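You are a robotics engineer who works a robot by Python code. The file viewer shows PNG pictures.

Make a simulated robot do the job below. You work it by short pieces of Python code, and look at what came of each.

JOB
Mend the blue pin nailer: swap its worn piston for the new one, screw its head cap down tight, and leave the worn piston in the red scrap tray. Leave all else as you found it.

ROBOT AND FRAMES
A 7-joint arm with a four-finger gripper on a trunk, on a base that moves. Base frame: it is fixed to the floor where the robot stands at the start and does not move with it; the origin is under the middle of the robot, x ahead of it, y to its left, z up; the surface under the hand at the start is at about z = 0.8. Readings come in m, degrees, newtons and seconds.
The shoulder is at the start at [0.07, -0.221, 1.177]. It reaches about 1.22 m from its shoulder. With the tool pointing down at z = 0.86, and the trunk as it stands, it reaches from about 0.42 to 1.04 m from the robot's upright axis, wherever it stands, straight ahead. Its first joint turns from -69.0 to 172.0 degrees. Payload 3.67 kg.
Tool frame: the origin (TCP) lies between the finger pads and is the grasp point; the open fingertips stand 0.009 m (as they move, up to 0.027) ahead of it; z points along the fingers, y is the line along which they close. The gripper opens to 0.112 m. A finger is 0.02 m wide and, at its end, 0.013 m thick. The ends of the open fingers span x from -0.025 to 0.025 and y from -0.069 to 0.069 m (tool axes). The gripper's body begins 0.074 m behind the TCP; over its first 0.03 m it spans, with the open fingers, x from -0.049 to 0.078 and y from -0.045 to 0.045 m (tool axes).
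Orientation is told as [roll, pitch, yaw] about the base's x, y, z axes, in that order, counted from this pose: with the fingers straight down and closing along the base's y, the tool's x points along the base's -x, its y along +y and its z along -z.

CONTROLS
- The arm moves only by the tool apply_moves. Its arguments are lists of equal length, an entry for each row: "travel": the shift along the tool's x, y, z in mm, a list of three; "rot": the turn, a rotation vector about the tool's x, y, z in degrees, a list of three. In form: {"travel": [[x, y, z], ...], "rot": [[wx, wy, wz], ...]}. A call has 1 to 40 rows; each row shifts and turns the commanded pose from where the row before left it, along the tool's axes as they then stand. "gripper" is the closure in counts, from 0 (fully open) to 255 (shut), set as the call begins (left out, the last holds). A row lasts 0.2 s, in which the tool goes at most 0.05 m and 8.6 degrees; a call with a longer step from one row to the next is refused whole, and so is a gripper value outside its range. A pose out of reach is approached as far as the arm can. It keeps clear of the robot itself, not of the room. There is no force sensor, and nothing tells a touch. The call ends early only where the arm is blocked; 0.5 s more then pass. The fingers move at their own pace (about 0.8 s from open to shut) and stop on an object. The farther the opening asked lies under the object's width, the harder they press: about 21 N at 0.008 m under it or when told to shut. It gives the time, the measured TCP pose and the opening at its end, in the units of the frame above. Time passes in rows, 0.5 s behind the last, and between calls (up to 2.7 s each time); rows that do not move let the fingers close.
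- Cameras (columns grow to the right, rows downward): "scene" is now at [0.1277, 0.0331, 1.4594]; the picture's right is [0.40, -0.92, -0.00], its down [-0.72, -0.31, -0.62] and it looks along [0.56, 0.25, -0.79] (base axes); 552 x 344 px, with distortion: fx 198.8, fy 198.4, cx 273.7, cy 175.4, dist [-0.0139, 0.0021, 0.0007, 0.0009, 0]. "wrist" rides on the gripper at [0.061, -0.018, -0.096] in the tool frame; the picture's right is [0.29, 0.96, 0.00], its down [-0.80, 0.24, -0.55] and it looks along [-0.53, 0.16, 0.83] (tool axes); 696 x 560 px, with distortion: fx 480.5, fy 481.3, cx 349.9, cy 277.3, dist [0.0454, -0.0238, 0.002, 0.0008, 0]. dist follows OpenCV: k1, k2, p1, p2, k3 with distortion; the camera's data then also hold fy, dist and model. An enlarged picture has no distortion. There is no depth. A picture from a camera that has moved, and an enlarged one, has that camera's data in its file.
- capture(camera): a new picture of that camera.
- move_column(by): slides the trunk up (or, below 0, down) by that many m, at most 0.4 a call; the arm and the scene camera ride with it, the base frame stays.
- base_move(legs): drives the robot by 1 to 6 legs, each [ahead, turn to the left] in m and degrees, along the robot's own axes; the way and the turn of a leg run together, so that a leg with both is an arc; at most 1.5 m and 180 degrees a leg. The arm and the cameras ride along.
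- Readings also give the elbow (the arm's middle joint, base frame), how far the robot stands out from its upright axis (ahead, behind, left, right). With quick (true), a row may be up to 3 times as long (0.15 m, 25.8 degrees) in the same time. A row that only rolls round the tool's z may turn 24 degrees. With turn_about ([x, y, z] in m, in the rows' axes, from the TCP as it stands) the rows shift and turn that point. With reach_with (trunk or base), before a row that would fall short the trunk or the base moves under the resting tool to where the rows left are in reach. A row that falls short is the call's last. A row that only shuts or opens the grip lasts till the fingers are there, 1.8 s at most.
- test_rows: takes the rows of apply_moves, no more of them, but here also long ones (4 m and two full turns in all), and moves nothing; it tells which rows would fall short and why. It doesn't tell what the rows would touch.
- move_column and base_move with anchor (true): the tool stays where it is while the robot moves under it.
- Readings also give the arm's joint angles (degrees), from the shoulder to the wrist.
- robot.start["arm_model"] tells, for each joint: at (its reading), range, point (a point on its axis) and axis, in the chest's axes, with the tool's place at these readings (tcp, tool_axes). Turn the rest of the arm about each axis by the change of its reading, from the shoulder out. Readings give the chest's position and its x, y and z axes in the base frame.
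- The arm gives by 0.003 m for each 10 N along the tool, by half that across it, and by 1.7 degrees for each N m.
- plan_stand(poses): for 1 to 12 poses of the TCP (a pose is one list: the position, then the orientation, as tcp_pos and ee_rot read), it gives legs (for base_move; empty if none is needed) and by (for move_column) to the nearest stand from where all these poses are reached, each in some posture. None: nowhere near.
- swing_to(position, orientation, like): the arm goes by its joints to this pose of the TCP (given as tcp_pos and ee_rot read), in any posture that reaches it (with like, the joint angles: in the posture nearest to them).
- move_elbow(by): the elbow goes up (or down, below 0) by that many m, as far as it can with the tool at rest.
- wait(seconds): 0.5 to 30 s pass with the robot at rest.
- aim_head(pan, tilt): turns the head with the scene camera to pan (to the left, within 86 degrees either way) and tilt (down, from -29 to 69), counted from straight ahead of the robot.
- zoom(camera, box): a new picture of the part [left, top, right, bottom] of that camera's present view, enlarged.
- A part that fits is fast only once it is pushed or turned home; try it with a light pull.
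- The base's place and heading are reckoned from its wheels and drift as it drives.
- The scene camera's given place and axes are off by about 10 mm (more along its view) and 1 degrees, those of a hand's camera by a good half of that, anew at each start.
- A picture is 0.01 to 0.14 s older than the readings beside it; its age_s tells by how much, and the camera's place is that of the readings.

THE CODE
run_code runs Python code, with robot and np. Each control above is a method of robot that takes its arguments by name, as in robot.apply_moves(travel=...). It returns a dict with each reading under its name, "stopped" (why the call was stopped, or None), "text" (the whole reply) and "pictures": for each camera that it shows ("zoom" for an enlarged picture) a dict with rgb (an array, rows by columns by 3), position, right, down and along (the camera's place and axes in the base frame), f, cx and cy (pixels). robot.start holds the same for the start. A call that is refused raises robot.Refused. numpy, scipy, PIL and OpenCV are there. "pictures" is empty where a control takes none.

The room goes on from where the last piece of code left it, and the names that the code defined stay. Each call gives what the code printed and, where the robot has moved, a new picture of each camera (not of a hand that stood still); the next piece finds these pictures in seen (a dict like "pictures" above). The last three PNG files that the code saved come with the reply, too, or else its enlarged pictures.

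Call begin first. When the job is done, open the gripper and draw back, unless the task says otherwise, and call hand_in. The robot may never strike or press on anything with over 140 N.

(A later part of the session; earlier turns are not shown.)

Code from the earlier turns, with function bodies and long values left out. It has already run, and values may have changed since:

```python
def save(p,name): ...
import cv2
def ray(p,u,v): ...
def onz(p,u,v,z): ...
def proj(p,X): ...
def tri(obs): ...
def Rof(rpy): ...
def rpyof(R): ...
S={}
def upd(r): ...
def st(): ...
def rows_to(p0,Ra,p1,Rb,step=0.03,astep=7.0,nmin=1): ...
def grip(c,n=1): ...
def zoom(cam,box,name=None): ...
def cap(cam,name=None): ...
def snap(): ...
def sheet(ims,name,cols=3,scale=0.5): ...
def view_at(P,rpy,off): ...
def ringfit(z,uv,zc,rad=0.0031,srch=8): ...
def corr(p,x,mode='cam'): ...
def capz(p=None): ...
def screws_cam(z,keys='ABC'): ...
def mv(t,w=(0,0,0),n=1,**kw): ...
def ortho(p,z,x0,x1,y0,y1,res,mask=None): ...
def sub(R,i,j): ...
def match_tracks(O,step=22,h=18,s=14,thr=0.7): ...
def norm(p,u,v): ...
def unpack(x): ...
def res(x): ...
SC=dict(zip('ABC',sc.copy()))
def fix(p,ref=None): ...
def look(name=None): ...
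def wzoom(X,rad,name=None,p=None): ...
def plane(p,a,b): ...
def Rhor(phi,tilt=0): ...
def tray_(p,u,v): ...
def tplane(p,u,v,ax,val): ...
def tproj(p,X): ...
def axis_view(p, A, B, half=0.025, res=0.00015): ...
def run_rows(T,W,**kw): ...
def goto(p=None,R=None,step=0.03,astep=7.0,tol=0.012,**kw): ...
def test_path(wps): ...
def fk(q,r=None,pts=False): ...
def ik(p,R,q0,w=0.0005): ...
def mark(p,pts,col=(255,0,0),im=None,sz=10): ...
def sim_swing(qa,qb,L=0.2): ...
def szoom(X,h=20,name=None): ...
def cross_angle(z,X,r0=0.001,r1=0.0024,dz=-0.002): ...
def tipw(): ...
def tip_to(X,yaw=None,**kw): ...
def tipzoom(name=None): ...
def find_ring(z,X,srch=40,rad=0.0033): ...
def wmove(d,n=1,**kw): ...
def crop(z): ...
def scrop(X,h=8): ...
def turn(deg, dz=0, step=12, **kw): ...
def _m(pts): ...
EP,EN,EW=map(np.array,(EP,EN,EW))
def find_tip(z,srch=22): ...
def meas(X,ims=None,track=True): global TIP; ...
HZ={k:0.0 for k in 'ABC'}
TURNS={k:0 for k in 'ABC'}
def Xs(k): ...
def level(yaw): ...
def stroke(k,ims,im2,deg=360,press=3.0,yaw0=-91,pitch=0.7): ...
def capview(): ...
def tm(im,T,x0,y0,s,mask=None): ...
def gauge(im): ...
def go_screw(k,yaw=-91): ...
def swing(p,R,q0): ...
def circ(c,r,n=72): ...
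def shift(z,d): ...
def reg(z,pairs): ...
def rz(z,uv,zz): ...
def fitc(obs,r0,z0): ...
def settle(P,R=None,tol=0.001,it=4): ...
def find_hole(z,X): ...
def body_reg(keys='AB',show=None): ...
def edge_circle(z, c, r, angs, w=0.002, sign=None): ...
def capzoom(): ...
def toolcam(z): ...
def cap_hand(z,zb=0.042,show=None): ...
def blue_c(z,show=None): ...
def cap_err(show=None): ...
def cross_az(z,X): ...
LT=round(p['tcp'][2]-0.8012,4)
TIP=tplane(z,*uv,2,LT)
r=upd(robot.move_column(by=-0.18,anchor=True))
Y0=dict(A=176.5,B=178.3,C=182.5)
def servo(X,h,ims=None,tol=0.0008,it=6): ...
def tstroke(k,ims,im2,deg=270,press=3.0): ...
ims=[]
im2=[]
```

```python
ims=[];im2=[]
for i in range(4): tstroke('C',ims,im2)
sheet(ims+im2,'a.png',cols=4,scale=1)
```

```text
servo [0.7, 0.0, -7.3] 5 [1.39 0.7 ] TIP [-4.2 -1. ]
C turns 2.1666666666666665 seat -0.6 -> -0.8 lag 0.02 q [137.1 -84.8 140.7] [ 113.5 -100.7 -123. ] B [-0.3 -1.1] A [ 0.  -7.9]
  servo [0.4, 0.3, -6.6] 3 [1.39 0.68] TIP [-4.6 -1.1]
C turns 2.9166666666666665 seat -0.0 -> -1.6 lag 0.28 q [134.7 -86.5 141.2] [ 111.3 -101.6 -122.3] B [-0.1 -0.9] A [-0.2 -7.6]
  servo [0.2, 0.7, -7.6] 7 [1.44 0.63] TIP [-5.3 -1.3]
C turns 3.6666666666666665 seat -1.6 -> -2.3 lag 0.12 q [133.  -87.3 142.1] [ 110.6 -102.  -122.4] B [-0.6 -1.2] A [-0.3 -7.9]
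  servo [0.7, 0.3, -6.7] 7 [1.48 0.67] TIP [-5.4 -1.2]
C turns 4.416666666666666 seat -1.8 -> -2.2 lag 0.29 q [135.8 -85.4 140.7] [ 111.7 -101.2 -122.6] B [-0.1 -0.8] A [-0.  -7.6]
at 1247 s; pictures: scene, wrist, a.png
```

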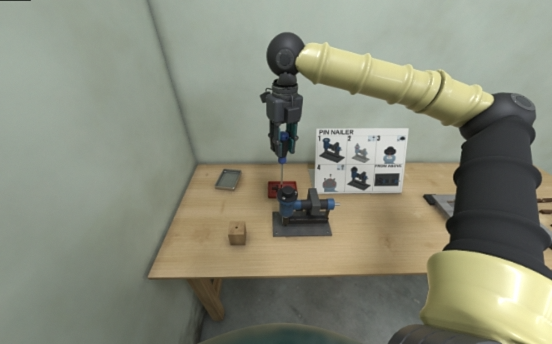

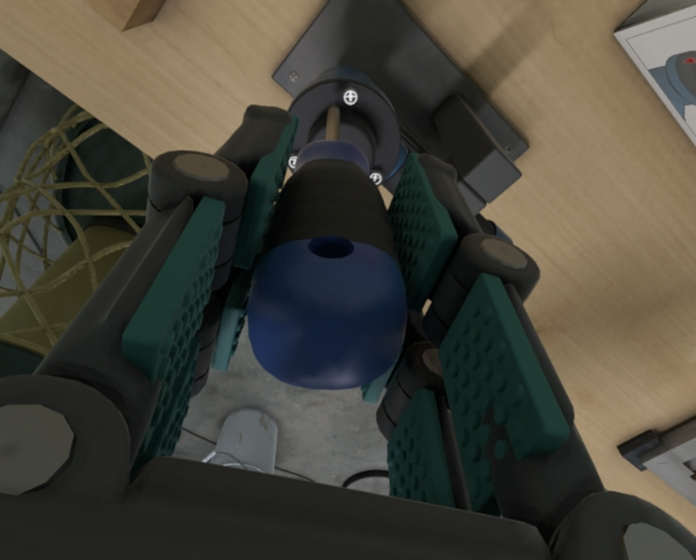

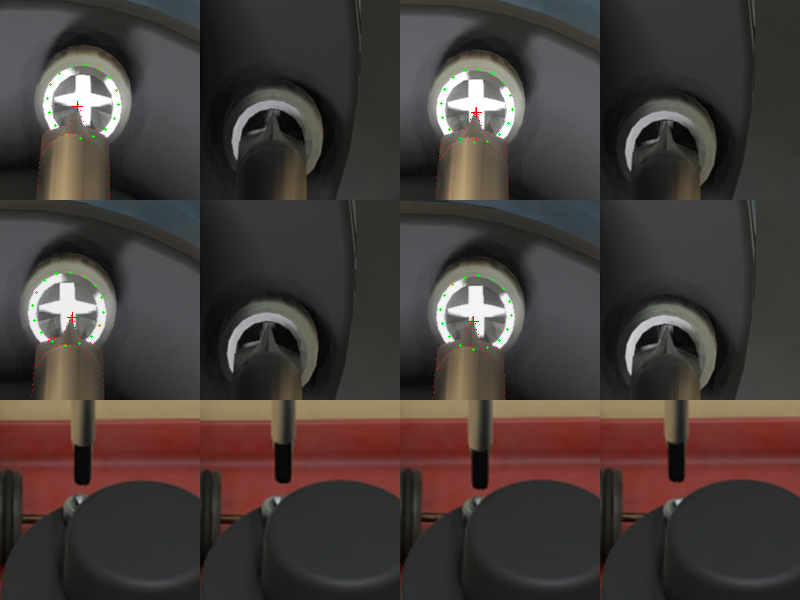

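```python
TB=[336-58,103-47,336+58,103+47]
def tstroke(k,ims,im2,deg=270,press=3.0):
    X=Xs(k); level(Y0[k]); e=servo(X,0.007,ims)
    wmove([0,0,e[2]-0.0025-press/1000],n=4); look(); d0=(tipw()-SC[k])[2]; y0=rpyof(S['R'])[2]
    turn(-deg,dz=-0.7*deg/360,step=8); z=tipzoom(); d1=(tipw()-SC[k])[2]; ims.append(z['rgb'][180:380,250:450]); q=S['q'].copy(); y1=rpyof(S['R'])[2]
    HZ[k]=max(0,HZ[k]-0.7*deg/360/1000); TURNS[k]+=deg/360
    wmove([0,0,0.0025+press/1000+0.008],n=4); im2.append(cv2.resize(scrop(SC[k]+[0,0,0.003],9)[50:250,50:250],(200,200)))
    ye=Y0[k]-deg; Y0[k]=ye+90*round((215-ye)/90); back=Y0[k]-ye
    turn(back,step=8.5); look(); g=gauge(capview()['rgb'])
    print(k,'turns',round(TURNS[k],2),'seat',round(d0*1000,1),'->',round(d1*1000,1),'lag',round((y1-y0+deg+180)%360-180,2),'q',q[[0,5,6]],S['q'][[0,5,6]],'B',g['B'],'A',g['A'])
wmove([0,0,0.03],n=3); r=upd(robot.move_elbow(by=0.1)); look(); st()
ims=[];im2=[]
go_screw('A',Y0['A'])
for i in range(4): tstroke('A',ims,im2)
sheet(ims+im2,'a.png',cols=4,scale=1)
```

```text
t 1250.1 p [0.8065 0.3721 1.2059] rpy [0.0, -0.1, -147.1] w 0.0314 q [ 136.7   50.6   64.5  115.7  -59.4  -89.5 -130. ] stop None
  servo [0.0, 0.3, -6.6] 5 [1.3  0.69] TIP [-6.2 -1.3]
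A turns 2.17 seat 0.4 -> -0.9 lag -0.22 q [166.  -62.3 126.8] [ 135.2  -91.4 -123.1] B [-0.7 -1.3] A [-0.1 -6.3]
  servo [0.1, -0.2, -7.0] 5 [1.34 0.66] TIP [-6.9 -1.7]
A turns 2.92 seat -1.2 -> -1.7 lag -0.05 q [162.9 -66.7 131.8] [ 133.9  -92.1 -122.8] B [-0.2 -1.1] A [-0.1 -4.6]
  servo [-0.4, -0.3, -6.5] 4 [1.31 0.64] TIP [-7.6 -1.9]
A turns 3.67 seat -1.3 -> -2.4 lag 0.07 q [161.5 -68.2 133.3] [ 133.2  -92.3 -122.9] B [-0.2 -1. ] A [-0.2 -2.5]
  servo [-0.5, -0.4, -7.0] 2 [1.36 0.57] TIP [-9.1 -2.2]
A turns 4.42 seat -2.9 -> -2.6 lag -0.04 q [160.3 -69.3 134.9] [ 131.5  -93.  -122.5] B [-0.7 -1.1] A [-0.9 -0.8]
at 1341 s; pictures: scene, wrist, a.png
```

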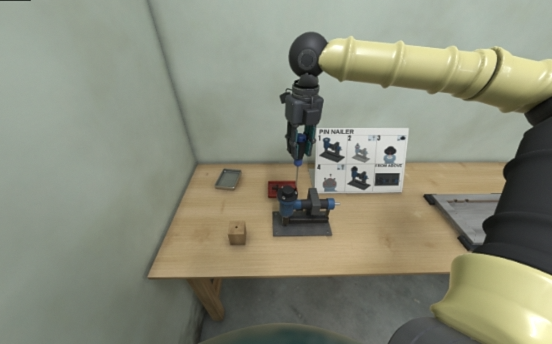

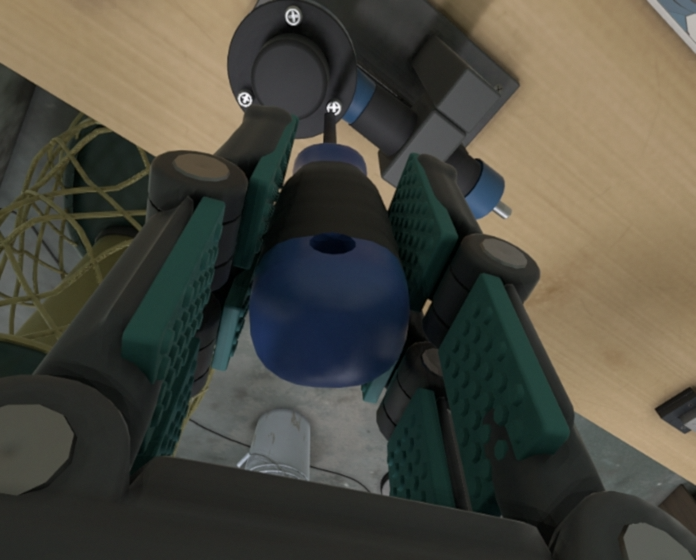

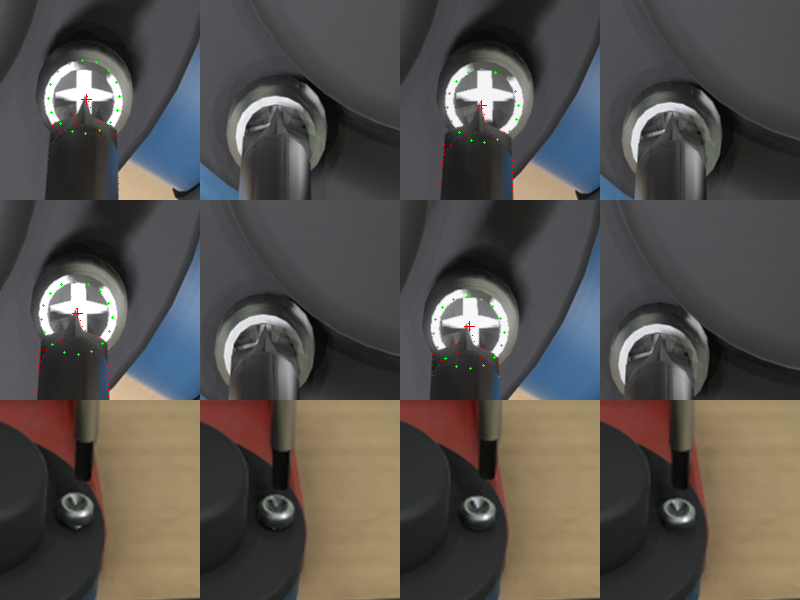

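```python
TB=[335-58,105-47,335+58,105+47]
ims=[]; level(Y0['A']); e=servo(Xs('A'),0.007,ims)
wmove([0,0,e[2]-0.0025-0.0035],n=4); look()
for i in range(3):
    mv([-4,-0.9,0],n=4); z=tipzoom(); uv,s=find_tip(z,50); TIP=tplane(z,*uv,2,LT); print(np.round(TIP*1000,1),round(s,2),np.round((tipw()-SC['A'])*1000,1),np.round(rpyof(S['R']),1))
    im=z['rgb'].copy()
    for u,v in (uv+EP)[::3]: im[int(round(v)),int(round(u))]=(255,0,0)
    ims.append(im[160:360,250:450])
sheet(ims,'a.png',cols=2,scale=1)
```

```text
servo [-0.4, -0.6, -7.2] 4 [1.58 0.54] TIP [-10.   -2.4]
[ -6.7  -1.4 169.1] 0.67 [ 0.4 -0.1 -2.9] [  -0.     0.4 -153.3]
[ -3.   -0.5 169.1] 0.7 [-0.5  0.1 -3.2] [   0.     0.4 -153.3]
[  1.    0.5 169.1] 0.62 [-0.4  0.2 -2.6] [  -0.1    0.4 -153.3]
at 1352 s; pictures: scene, wrist, a.png
```

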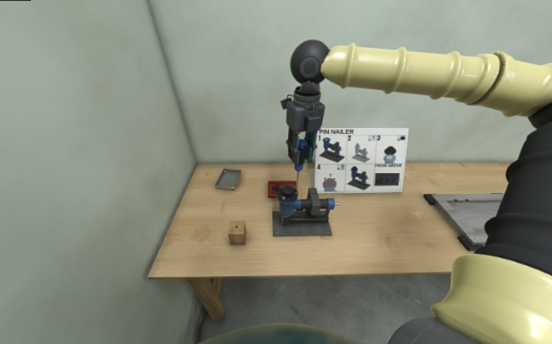

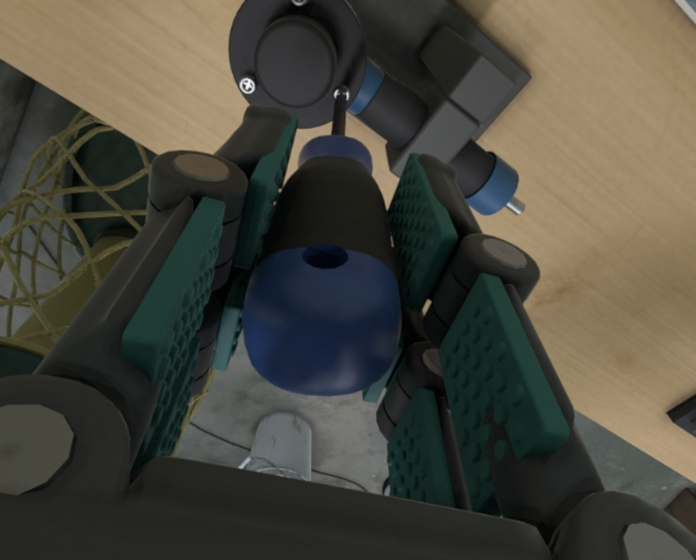

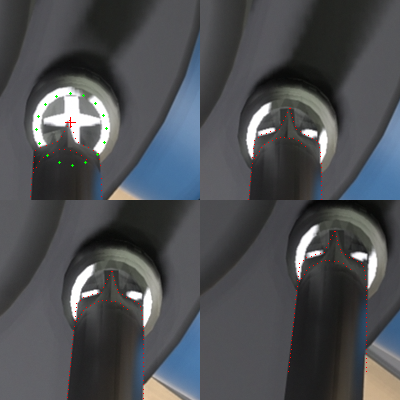

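```python
TB=[338-58,100-47,338+58,100+47]
wmove([0,0,0.015],n=4); look(); ims=[];im2=[]
go_screw('B',Y0['B'])
for d in (240,270,270,270): tstroke('B',ims,im2,deg=d)
sheet(ims+im2,'a.png',cols=4,scale=1)
```

```text
servo [-0.7, -0.2, -7.8] 3 [1.7  0.62] TIP [1.5 0.8]
B turns 2.17 seat -0.4 -> -0.9 lag -0.29 q [164.2 -62.7 130.8] [ 131.1  -91.  -117.9] B [ 3.1 -0.5] A [-0.2 -0.8]
  servo [-0.2, 0.1, -9.2] 2 [1.78 0.62] TIP [1.8 0.9]
B turns 2.92 seat -0.9 -> -1.6 lag -0.12 q [162.6 -64.3 133. ] [ 129.7  -91.5 -117.4] B [3.6 1.3] A [-0.5 -0.7]
  servo [-0.3, -0.3, -9.0] 3 [1.55 0.7 ] TIP [1.3 0.2]
B turns 3.67 seat -1.4 -> -2.0 lag 0.31 q [161.6 -65.4 134.4] [ 129.1  -91.7 -117.5] B [3.7 3. ] A [-0.4 -0.7]
  servo [-0.3, 0.4, -7.8] 3 [1.46 0.71] TIP [ 0.4 -0.3]
B turns 4.42 seat -2.9 -> -2.9 lag -0.03 q [159.7 -67.5 136.9] [ 127.5  -92.8 -117.4] B [3.1 4.8] A [-0.6 -0.6]
at 1439 s; pictures: scene, wrist, a.png
```

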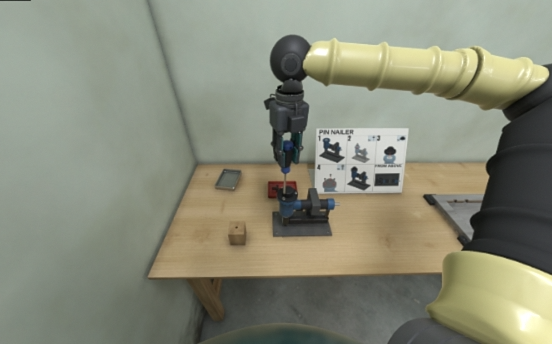

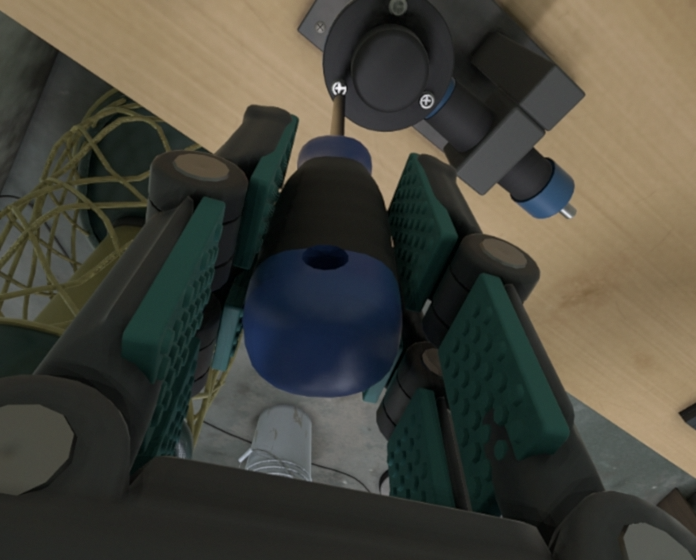

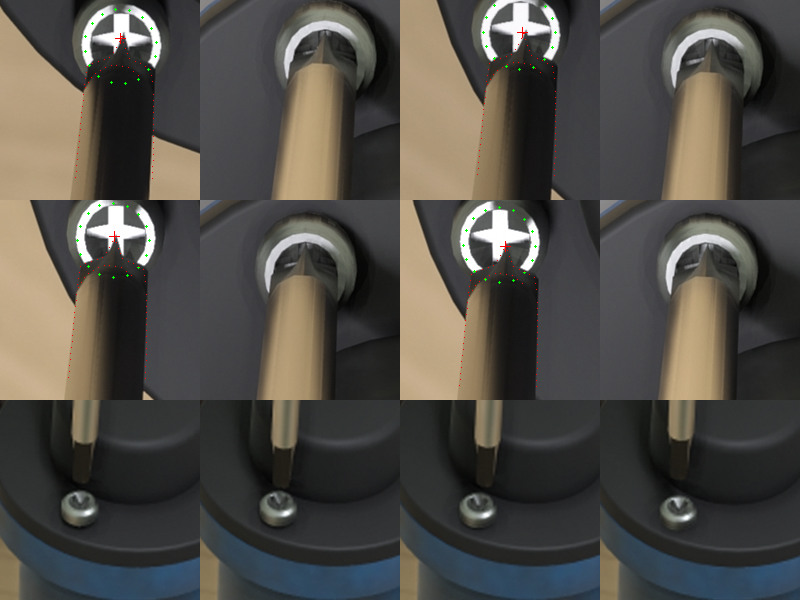

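```python
TB=[338-58,98-47,338+58,98+47]
def hole_px(p):
    im=p['rgb'][225:290,280:380].astype(float); b=cv2.GaussianBlur(im[...,2],(0,0),1.5); r=cv2.GaussianBlur(im[...,0],(0,0),1.5)
    m=((b<45)&(b>r*1.6)).astype(np.uint8); m=cv2.morphologyEx(m,cv2.MORPH_OPEN,np.ones((5,5))); n,lab,stt,cen=cv2.connectedComponentsWithStats(m)
    if n<2: return None
    return np.round(cen[1+stt[1:,4].argmax()]+[280,225],1)
def engage(k,ims,press=5.5):
    level(Y0[k]); e=servo(Xs(k),0.007,ims,tol=0.0007)
    wmove([0,0,e[2]-0.0025-press/1000],n=5); look(); S['yc']=rpyof(S['R'])[2]; S['ys']=S['yc']; S['tot']=0; print('seat',round((tipw()-SC[k])[2]*1000,1),hole_px(S['last']))
def tstep(k,a,ims=None):
    turn(-a,step=5); z=tipzoom(); S['yc']-=a; S['tot']+=a; lag=(rpyof(S['R'])[2]-S['yc']+180)%360-180
    print(k,S['tot'],'lag',round(lag,2),'tip',np.round((tipw()-SC[k])*1000,1),'hole',hole_px(S['last']),'w',S['w'])
    if ims is not None: ims.append(z['rgb'][180:380,250:450])
    return lag
ims=[]; engage('B',ims)
for i in range(12):
    lag=tstep('B',20,ims)
    if lag>0.9: break
sheet(ims,'a.png',cols=5,scale=1)
```

```text
servo [-0.1, 0.5, -8.6] 1 [1.53 0.68] TIP [0.8 0. ]
seat 0.1 [324.6 257.5]
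B 20 lag -0.0 tip [-1.4 -2.1 -0.1] hole [324.1 257.4] w 0.0314
B 40 lag -0.1 tip [-1.  -1.4 -0.5] hole [324.5 256.1] w 0.0314
B 60 lag 0.01 tip [-1.2 -1.8 -0.4] hole [324.3 255.7] w 0.0314
B 80 lag 0.35 tip [-1.8 -1.3 -0.7] hole [325.  256.3] w 0.0314
B 100 lag -0.0 tip [-0.5 -0.6 -0.7] hole [328.  256.7] w 0.0314
B 120 lag 0.02 tip [-1.  -1.  -0.2] hole [329.5 256.9] w 0.0314
B 140 lag -0.15 tip [-0.6 -0.1 -0.5] hole [327.2 259.3] w 0.0314
B 160 lag 0.35 tip [-0.8  1.  -0.3] hole [332.3 261.3] w 0.0314
B 180 lag -0.18 tip [-1.4  0.5 -0.2] hole None w 0.0314
B 200 lag -0.04 tip [-0.7  0.5 -1.2] hole [318.8 257.5] w 0.0314
B 220 lag -0.02 tip [ 0.3  0.4 -1.4] hole [322.  264.2] w 0.0314
B 240 lag 0.23 tip [ 0.8  0.2 -0.3] hole [315.6 263. ] w 0.0307
at 1461 s; pictures: scene, wrist, a.png
```

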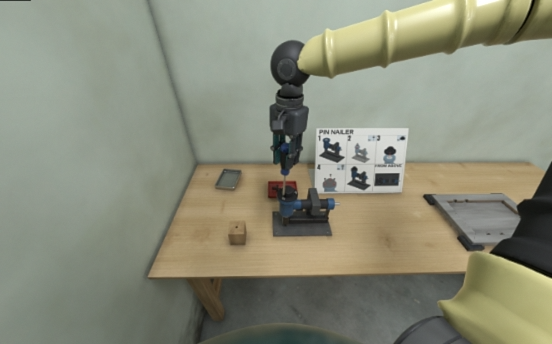

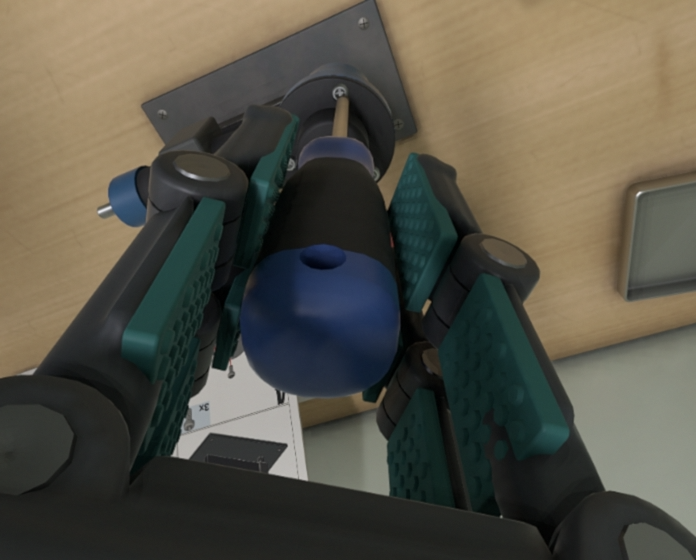

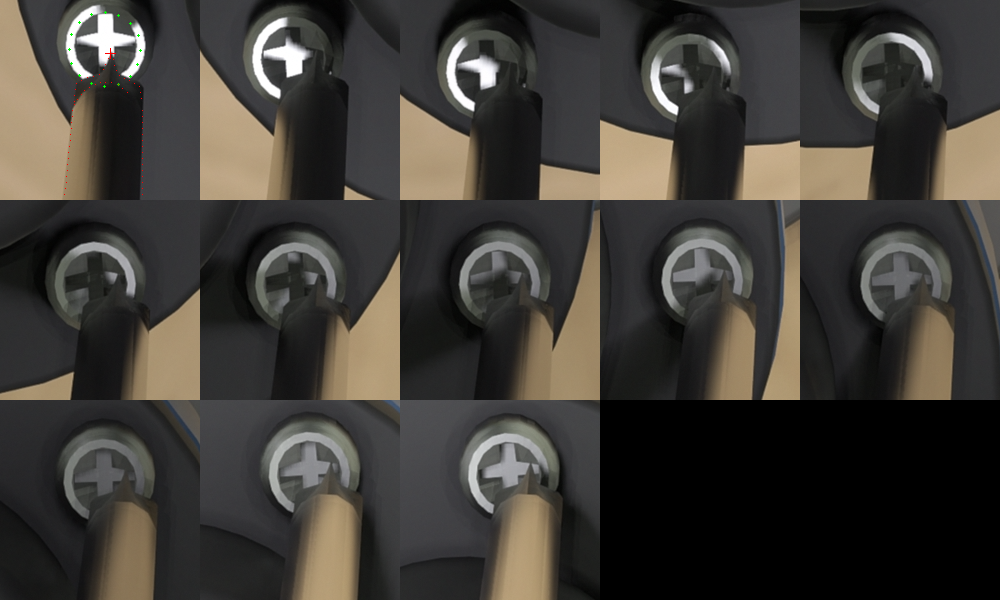

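```python
wmove([0,0,0.022],n=5); look(); turn(240,step=8.5); look(); TURNS['B']+=240/360; HZ['B']=0
def bit_az(z):
    # direction of the bit's near wing in the tool frame is about -14 deg unless the handle has twisted
    return -14
def read_cross(k,ims=None):
    e=servo(Xs(k),0.017,None,tol=0.0014); z=S['z']; az=cross_az(z,S['Xm'])
    if ims is not None:
        im=mark(z,proj(z,[S['Xm']+[0.0024*np.cos(a),0.0024*np.sin(a),-0.0025] for a in np.radians(az+np.arange(4)*90)]),sz=5); ims.append(im[140:340,250:450])
    return az
ims=[]; az=read_cross('B',ims); print(az, (rpyof(S['R'])[2]+14+45)%90-45, gauge(capview()['rgb']))
sheet([cv2.resize(ims[0],None,fx=1.7,fy=1.7),capview()['rgb']],'a.png',cols=2,scale=1)
```

```text
servo [-0.1, 1.0, -16.8] 2 [1.96 0.56] TIP [0.6 1.9]
-8.830109131722082 42.51926345100938 {'B': array([1. , 6.9]), 'A': array([-0.3, -0.8]), 'm': array([1.  , 0.86, 0.71], dtype=float32)}
at 1472 s; pictures: scene, wrist, a.png
```

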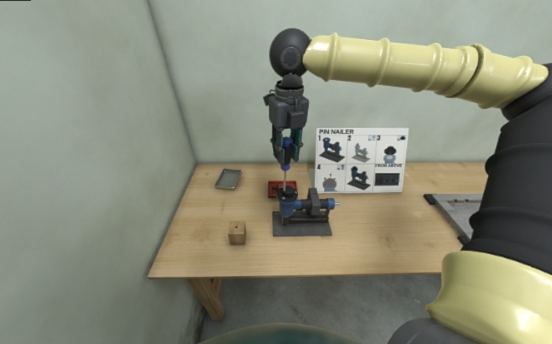

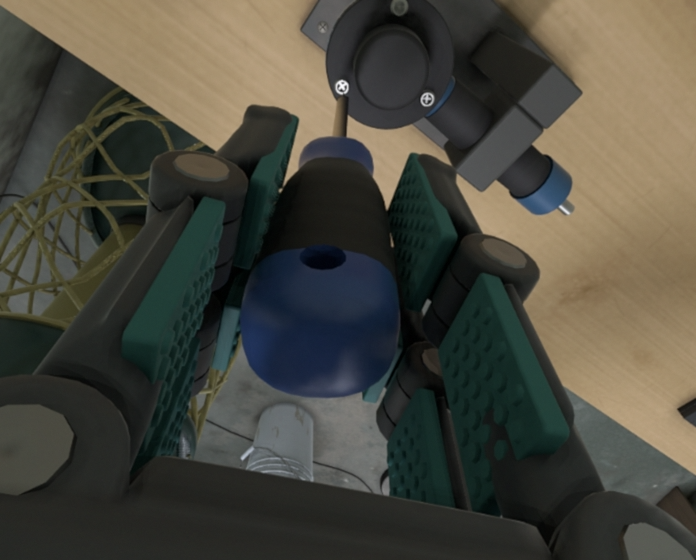

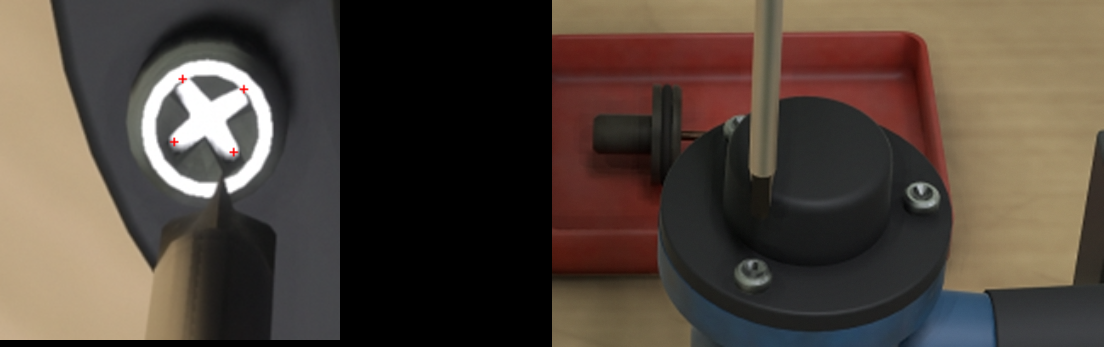

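```python
def engage(k,ims,press=5.5):
    level(Y0[k])
    for tr in range(4):
        e=servo(Xs(k),0.004,None,tol=0.0007)
        wmove([0,0,e[2]-0.003],n=6); im=[]; e2,s=meas(Xs(k),im); print(' seat',np.round(e2*1000,1),np.round(s,2))
        if np.hypot(*e2[:2])<0.0010: break
        wmove([0,0,0.007],n=3)
    else: raise RuntimeError('not seated')
    wmove([0,0,-press/1000],n=5); e2,s=meas(Xs(k),ims); print(' pressed',np.round(e2*1000,1),np.round(s,2))
    if np.hypot(*e2[:2])>0.0012: raise RuntimeError('slipped')
    S['yc']=rpyof(S['R'])[2]; S['tot']=0
def hole_px(p):
    im=p['rgb'][232:285,290:365].astype(np.float32); return None
def tstep(k,a,ims=None):
    turn(-a,step=4); z=tipzoom(); S['yc']-=a; S['tot']+=a; lag=(rpyof(S['R'])[2]-S['yc']+180)%360-180
    print(k,S['tot'],'lag',round(lag,2),'tip',np.round((tipw()-SC[k])*1000,1),'w',S['w'])
    if ims is not None: ims.append(np.vstack([z['rgb'][190:370,255:455],cv2.resize(S['last']['rgb'][225:290,275:375],(200,130))]))
    return lag
ims=[]; Y0['B']=159.5; engage('B',ims)
for i in range(4):
    lag=tstep('B',12,ims)
    if lag>0.9: break
sheet(ims,'a.png',cols=5,scale=1)
```

```text
servo [-0.5, -0.5, -5.7] 2 [1.56 0.56] TIP [0.4 1.8]
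 seat [-0.7 -0.6  2.6] [1.46 0.57]
 pressed [ 0.2 -0.5  3.5] [1.45 0.55]
B 12 lag -0.15 tip [-0.9  0.7 -3.7] w 0.0307
B 24 lag -0.14 tip [-0.2  0.8 -4.1] w 0.0307
B 36 lag 0.15 tip [-0.   0.1 -4.2] w 0.0307
B 48 lag -0.15 tip [-1.   0.9 -4.5] w 0.0307
at 1485 s; pictures: scene, wrist, a.png
```

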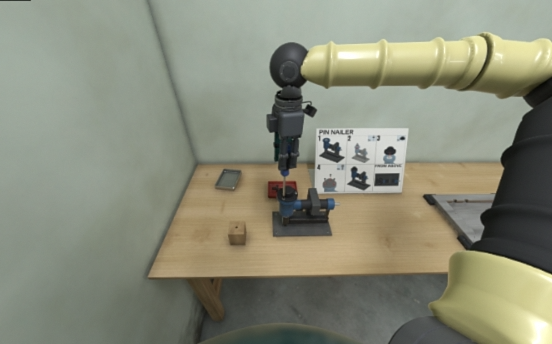

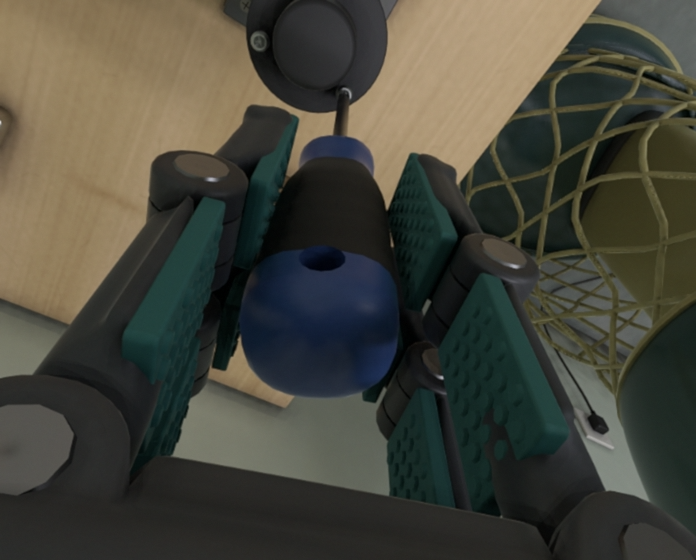

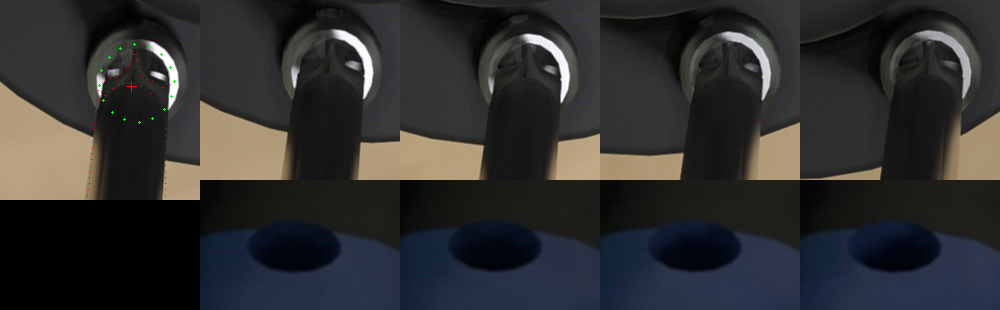

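```python
ims=[]
for i in range(10):
    lag=tstep('B',15,ims)
    if lag>0.7: break
sheet(ims,'a.png',cols=5,scale=1)
```

```text
B 63 lag 0.06 tip [-1.1  1.2 -4. ] w 0.0307
B 78 lag 0.15 tip [ 0.   0.4 -4.1] w 0.0307
B 93 lag 0.05 tip [-0.3  0.7 -3.9] w 0.0307
B 108 lag 0.27 tip [ 0.4  1.3 -4.1] w 0.0307
B 123 lag 0.29 tip [-0.5  1.1 -3.2] w 0.0307
B 138 lag 0.17 tip [-0.4  0.9 -4.3] w 0.0307
B 153 lag 0.2 tip [ 0.8  0.9 -4.3] w 0.0307
B 168 lag 0.13 tip [ 0.9  0.8 -4.7] w 0.0307
B 183 lag 0.22 tip [-0.6  0.9 -5.2] w 0.0307
B 198 lag 0.2 tip [-0.   0.1 -5.7] w 0.0307
at 1502 s; pictures: scene, wrist, a.png
```

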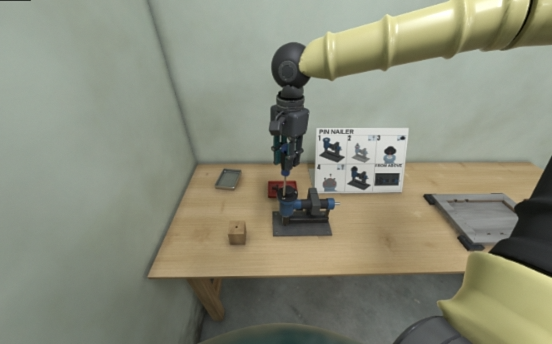

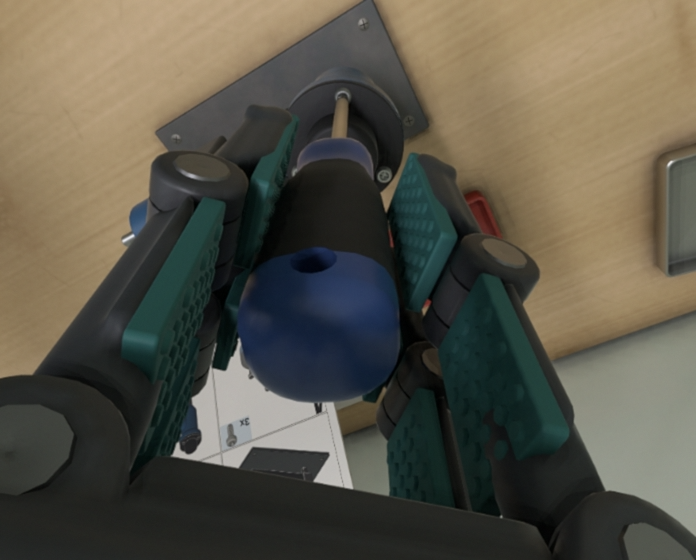

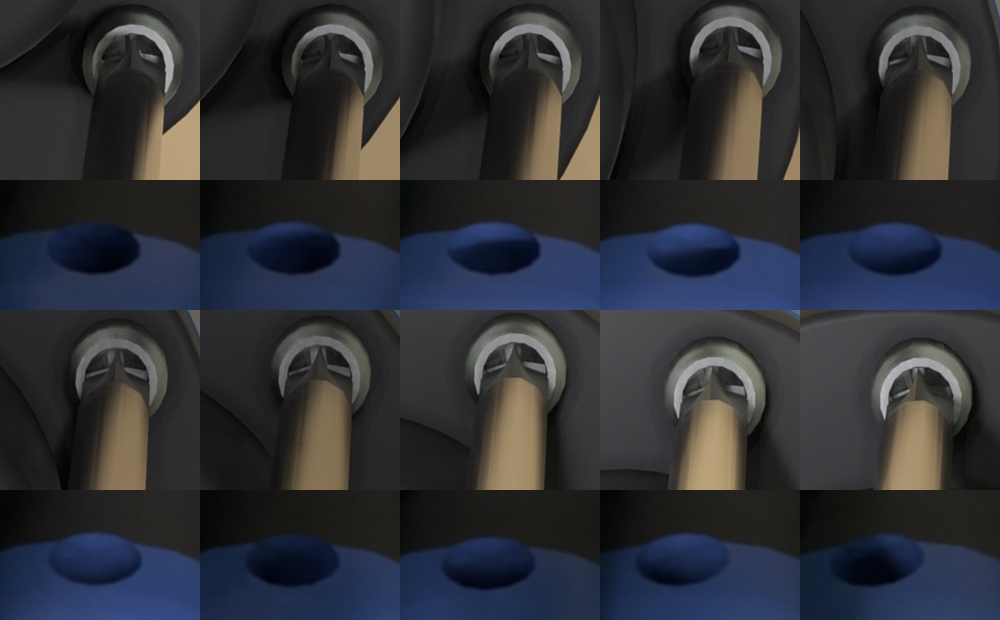

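```python
ims=[]; print(S['q'])
for i in range(3):
    lag=tstep('B',8,ims)
sheet(ims,'a.png',cols=3,scale=1.5)
```

```text
[153.1  45.5  42.6 124.6 -53.5 -73.9 118.3]
B 206 lag 0.59 tip [ 0.3 -0.2 -6.4] w 0.0307
B 214 lag 0.22 tip [ 1.   1.3 -5.3] w 0.0314
B 222 lag 0.4 tip [ 1.7  0.8 -6.1] w 0.0314
at 1507 s; pictures: scene, wrist, a.png
```

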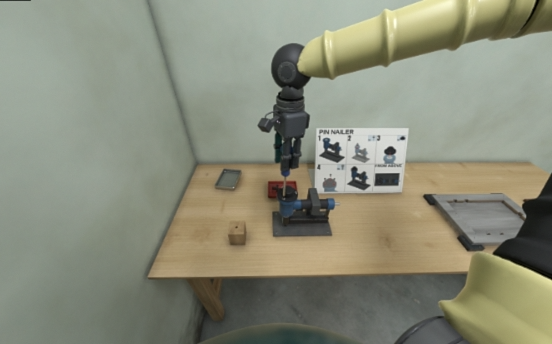

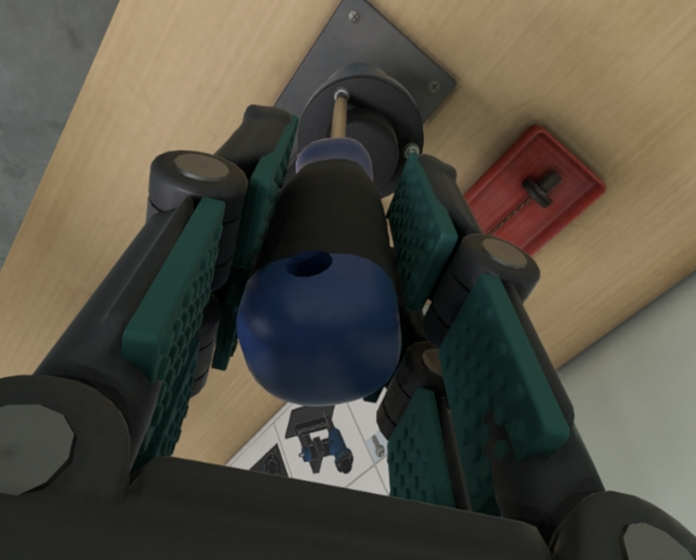

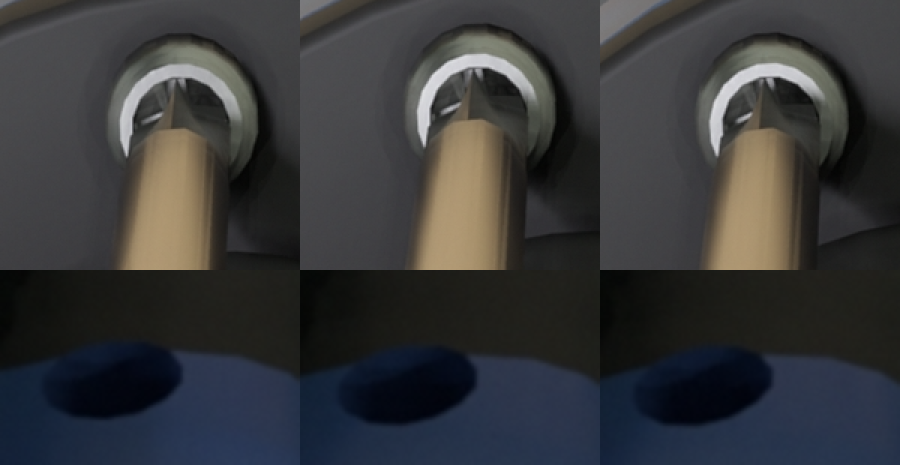

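```python
ims=[]
for i in range(3):
    lag=tstep('B',8,ims)
print(S['q'])
sheet(ims,'a.png',cols=3,scale=1.5)
```

```text
B 230 lag 0.62 tip [ 0.2  0.3 -6.4] w 0.0314
B 238 lag 0.39 tip [ 0.5 -0.3 -5.5] w 0.0314
B 246 lag 0.49 tip [ 0.5  0.8 -5.8] w 0.0314
[159.6  39.2  33.5 125.  -48.3 -67.1 161. ]
at 1510 s; pictures: scene, wrist, a.png
```

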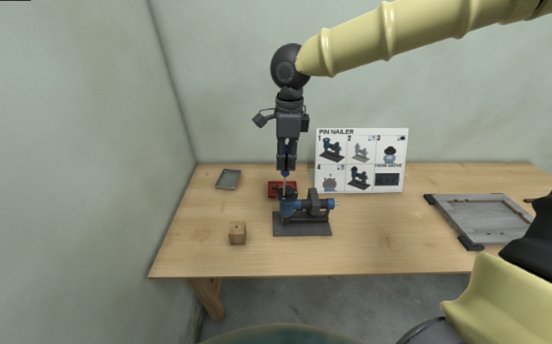

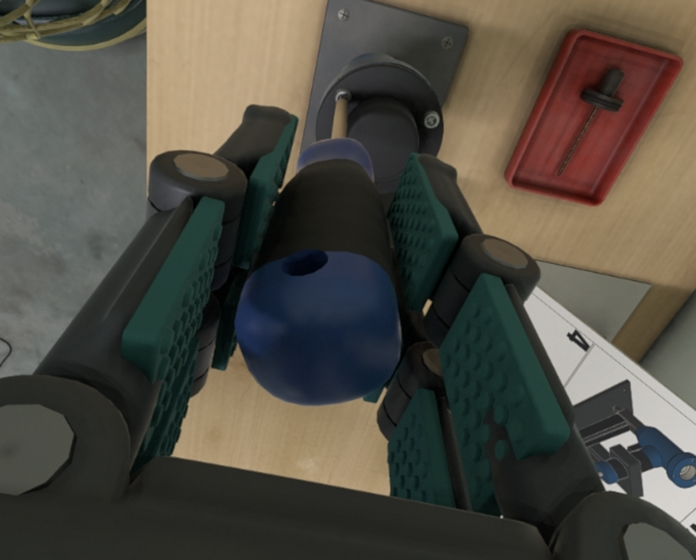

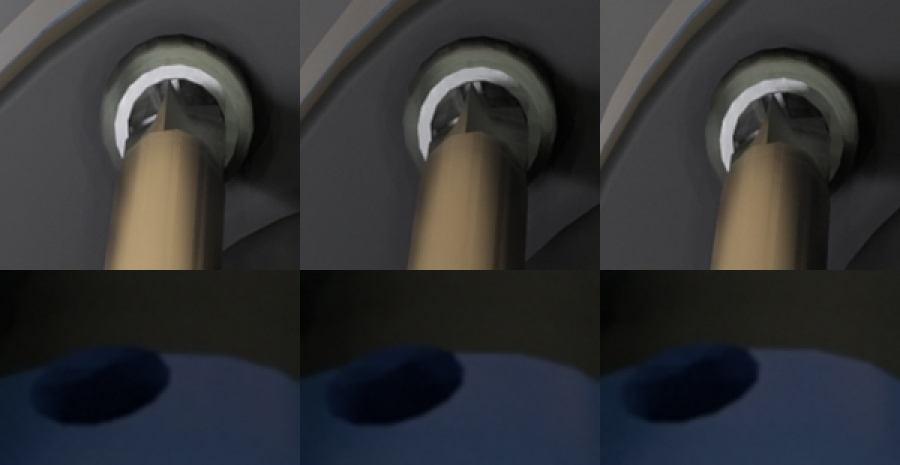

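```python
turn(3,step=3); wmove([0,0,0.024],n=6); look(); LT=0.1691-0.0033; TIP[2]=LT; print(rpyof(S['R']))
ims=[]; z=tipzoom(); 
turn(86.5+159,step=8.5); look(); az=read_cross('B',ims); print('cross',az,gauge(capview()['rgb'])); z=S['z']
sheet([cv2.resize(ims[0],None,fx=1.7,fy=1.7),cv2.resize(z['rgb'][200:400,260:460],None,fx=1.7,fy=1.7),capview()['rgb']],'a.png',cols=2,scale=1)
```

```text
[  0.3148   0.1131 -83.5627]
  servo [0.6, -0.5, -18.5] 1 [2.   0.47] TIP [0.4 1.4]
cross 38.16534821860139 {'B': array([3.5, 5.4]), 'A': array([-0.9, -1.4]), 'm': array([0.99, 0.61, 0.7 ], dtype=float32)}
at 1521 s; pictures: scene, wrist, a.png
```

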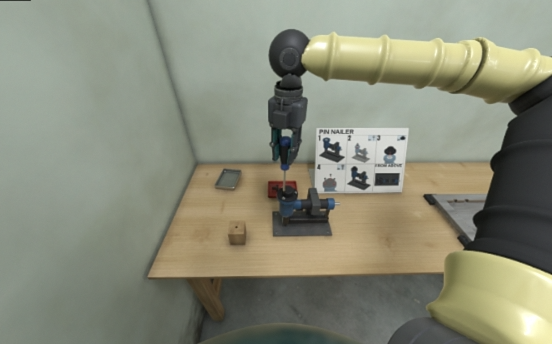

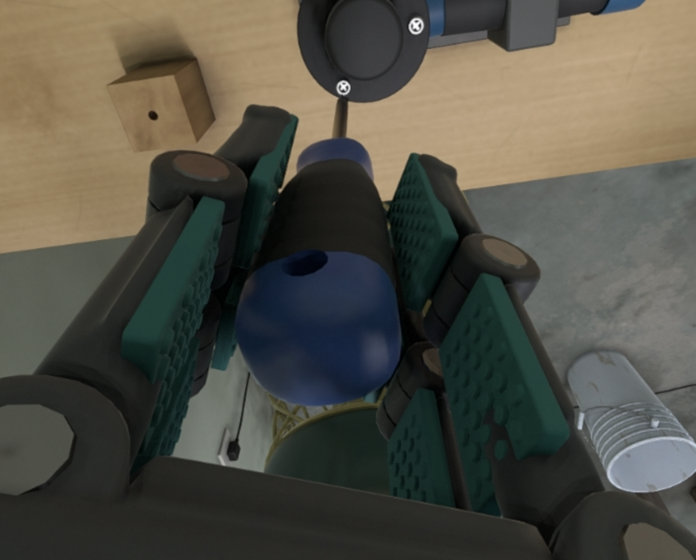

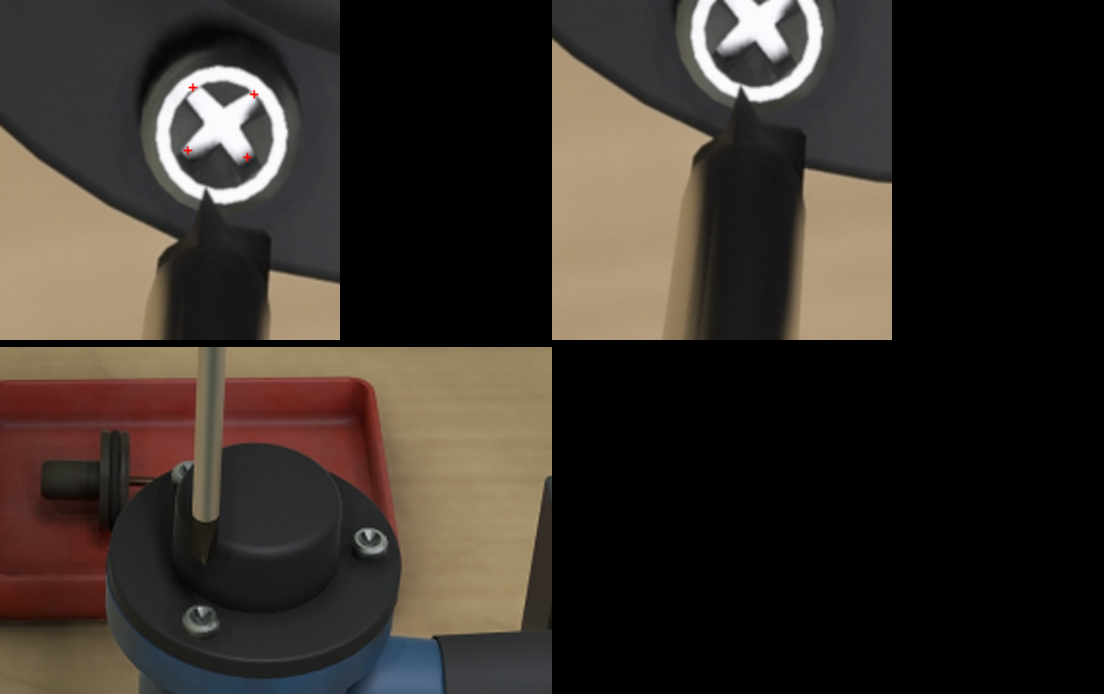

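```python
TURNS['B']=5.69
def gmag(p):
    g=cv2.GaussianBlur(np.log(p['rgb'][...,2].astype(np.float32)+10),(0,0),1.2); return np.tanh(np.hypot(cv2.Sobel(g,cv2.CV_32F,1,0),cv2.Sobel(g,cv2.CV_32F,0,1))/0.4)
HT=gmag(S['last'])[247:280,278:333].copy()
def twist(p):
    d,m=tm(gmag(p),HT,278,247,22); return np.round(d,1),round(float(m),2)
def tstep(k,a,ims=None):
    turn(-a,step=4); z=tipzoom(); S['yc']-=a; S['tot']+=a; lag=(rpyof(S['R'])[2]-S['yc']+180)%360-180
    print(k,S['tot'],'lag',round(lag,2),'tipz',np.round((tipw()-SC[k])[2]*1000,1),'w',S['w'],'hole',twist(S['last']),'j7',S['q'][6])
    if ims is not None: ims.append(np.vstack([z['rgb'][190:370,265:465],cv2.resize(S['last']['rgb'][230:295,260:360],(200,130))]))
    return lag
WING=26
ims=[]; go_screw('A',190); az=read_cross('A',ims); y=az-WING; Y0['A']=y+90*round((205-y)/90); print(az,Y0['A'])
engage('A',ims,press=4)
for i in range(8):
    lag=tstep('A',30,ims)
    if lag>0.45 or S['q'][6]>140: break
sheet(ims,'a.png',cols=5,scale=1)
```

```text
servo [-0.1, 0.8, -16.0] 2 [1.98 0.51] TIP [0.8 1.4]
42.61218966880343 196.61218966880344
  servo [-0.4, -0.4, -3.6] 6 [1.3  0.49] TIP [1.6 1.3]
 seat [-1.1 -1.   4. ] [0.73 0.57]
  servo [-0.6, -0.1, -4.5] 4 [1.2  0.56] TIP [-0.1  1.4]
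 seat [ 0.6 -0.   2.7] [1.71 0.57]
 pressed [ 0.5 -0.   2.5] [1.71 0.58]
A 30 lag 0.01 tipz -2.3 w 0.0314 hole (array([ 1. , -0.8]), 0.97) j7 -80.8
A 60 lag 0.26 tipz -1.9 w 0.0314 hole (array([0.2, 0.2]), 0.97) j7 -51.8
A 90 lag 0.25 tipz -2.8 w 0.0314 hole (array([0.7, 0.1]), 0.88) j7 -22.7
A 120 lag 0.17 tipz -2.0 w 0.0314 hole (array([ 0.8, -0. ]), 0.83) j7 6.8
A 150 lag 0.52 tipz -3.1 w 0.0314 hole (array([0.3, 1. ]), 0.8) j7 35.7
at 1558 s; pictures: scene, wrist, a.png
```

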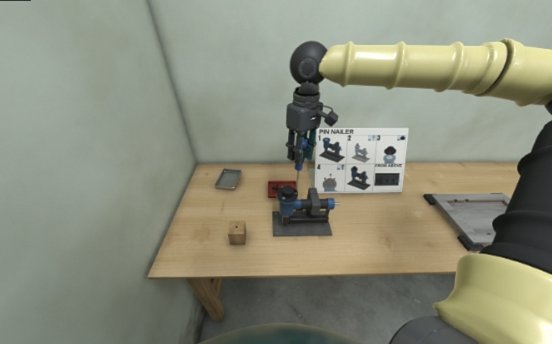

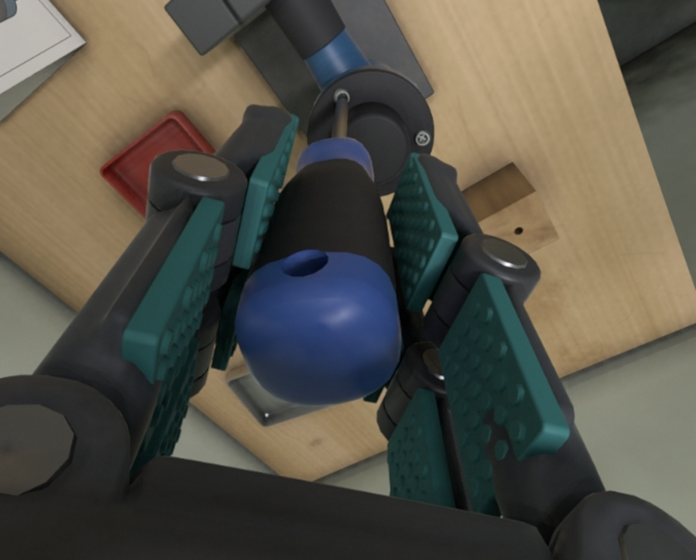

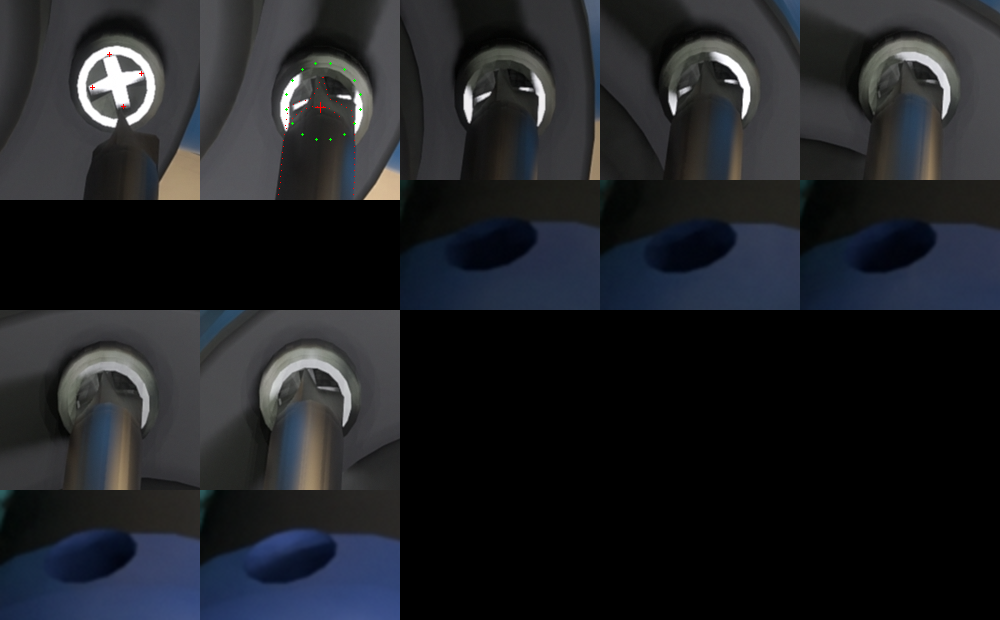

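```python
ims=[]
for i in range(6):
    lag=tstep('A',20,ims)
    if lag>0.9 or S['q'][6]>150 or twist(S['last'])[0][0]<-7: break
sheet(ims,'a.png',cols=3,scale=1)
```

```text
A 170 lag 0.07 tipz -2.9 w 0.0314 hole (array([1.1, 0.1]), 0.64) j7 55.8
A 190 lag 0.38 tipz -2.8 w 0.0314 hole (array([ 0.9, -0.3]), 0.87) j7 74.5
A 210 lag 0.27 tipz -3.1 w 0.0314 hole (array([ 0.5, -0. ]), 0.67) j7 93.9
A 230 lag 0.22 tipz -3.5 w 0.0314 hole (array([ 1.3, -1. ]), 0.63) j7 113.2
A 250 lag 0.29 tipz -2.7 w 0.0314 hole (array([ 0.9, -0.3]), 0.95) j7 132.2
A 270 lag 0.3 tipz -2.9 w 0.0314 hole (array([ 1.4, -1. ]), 0.96) j7 151.1
at 1569 s; pictures: scene, wrist, a.png
```

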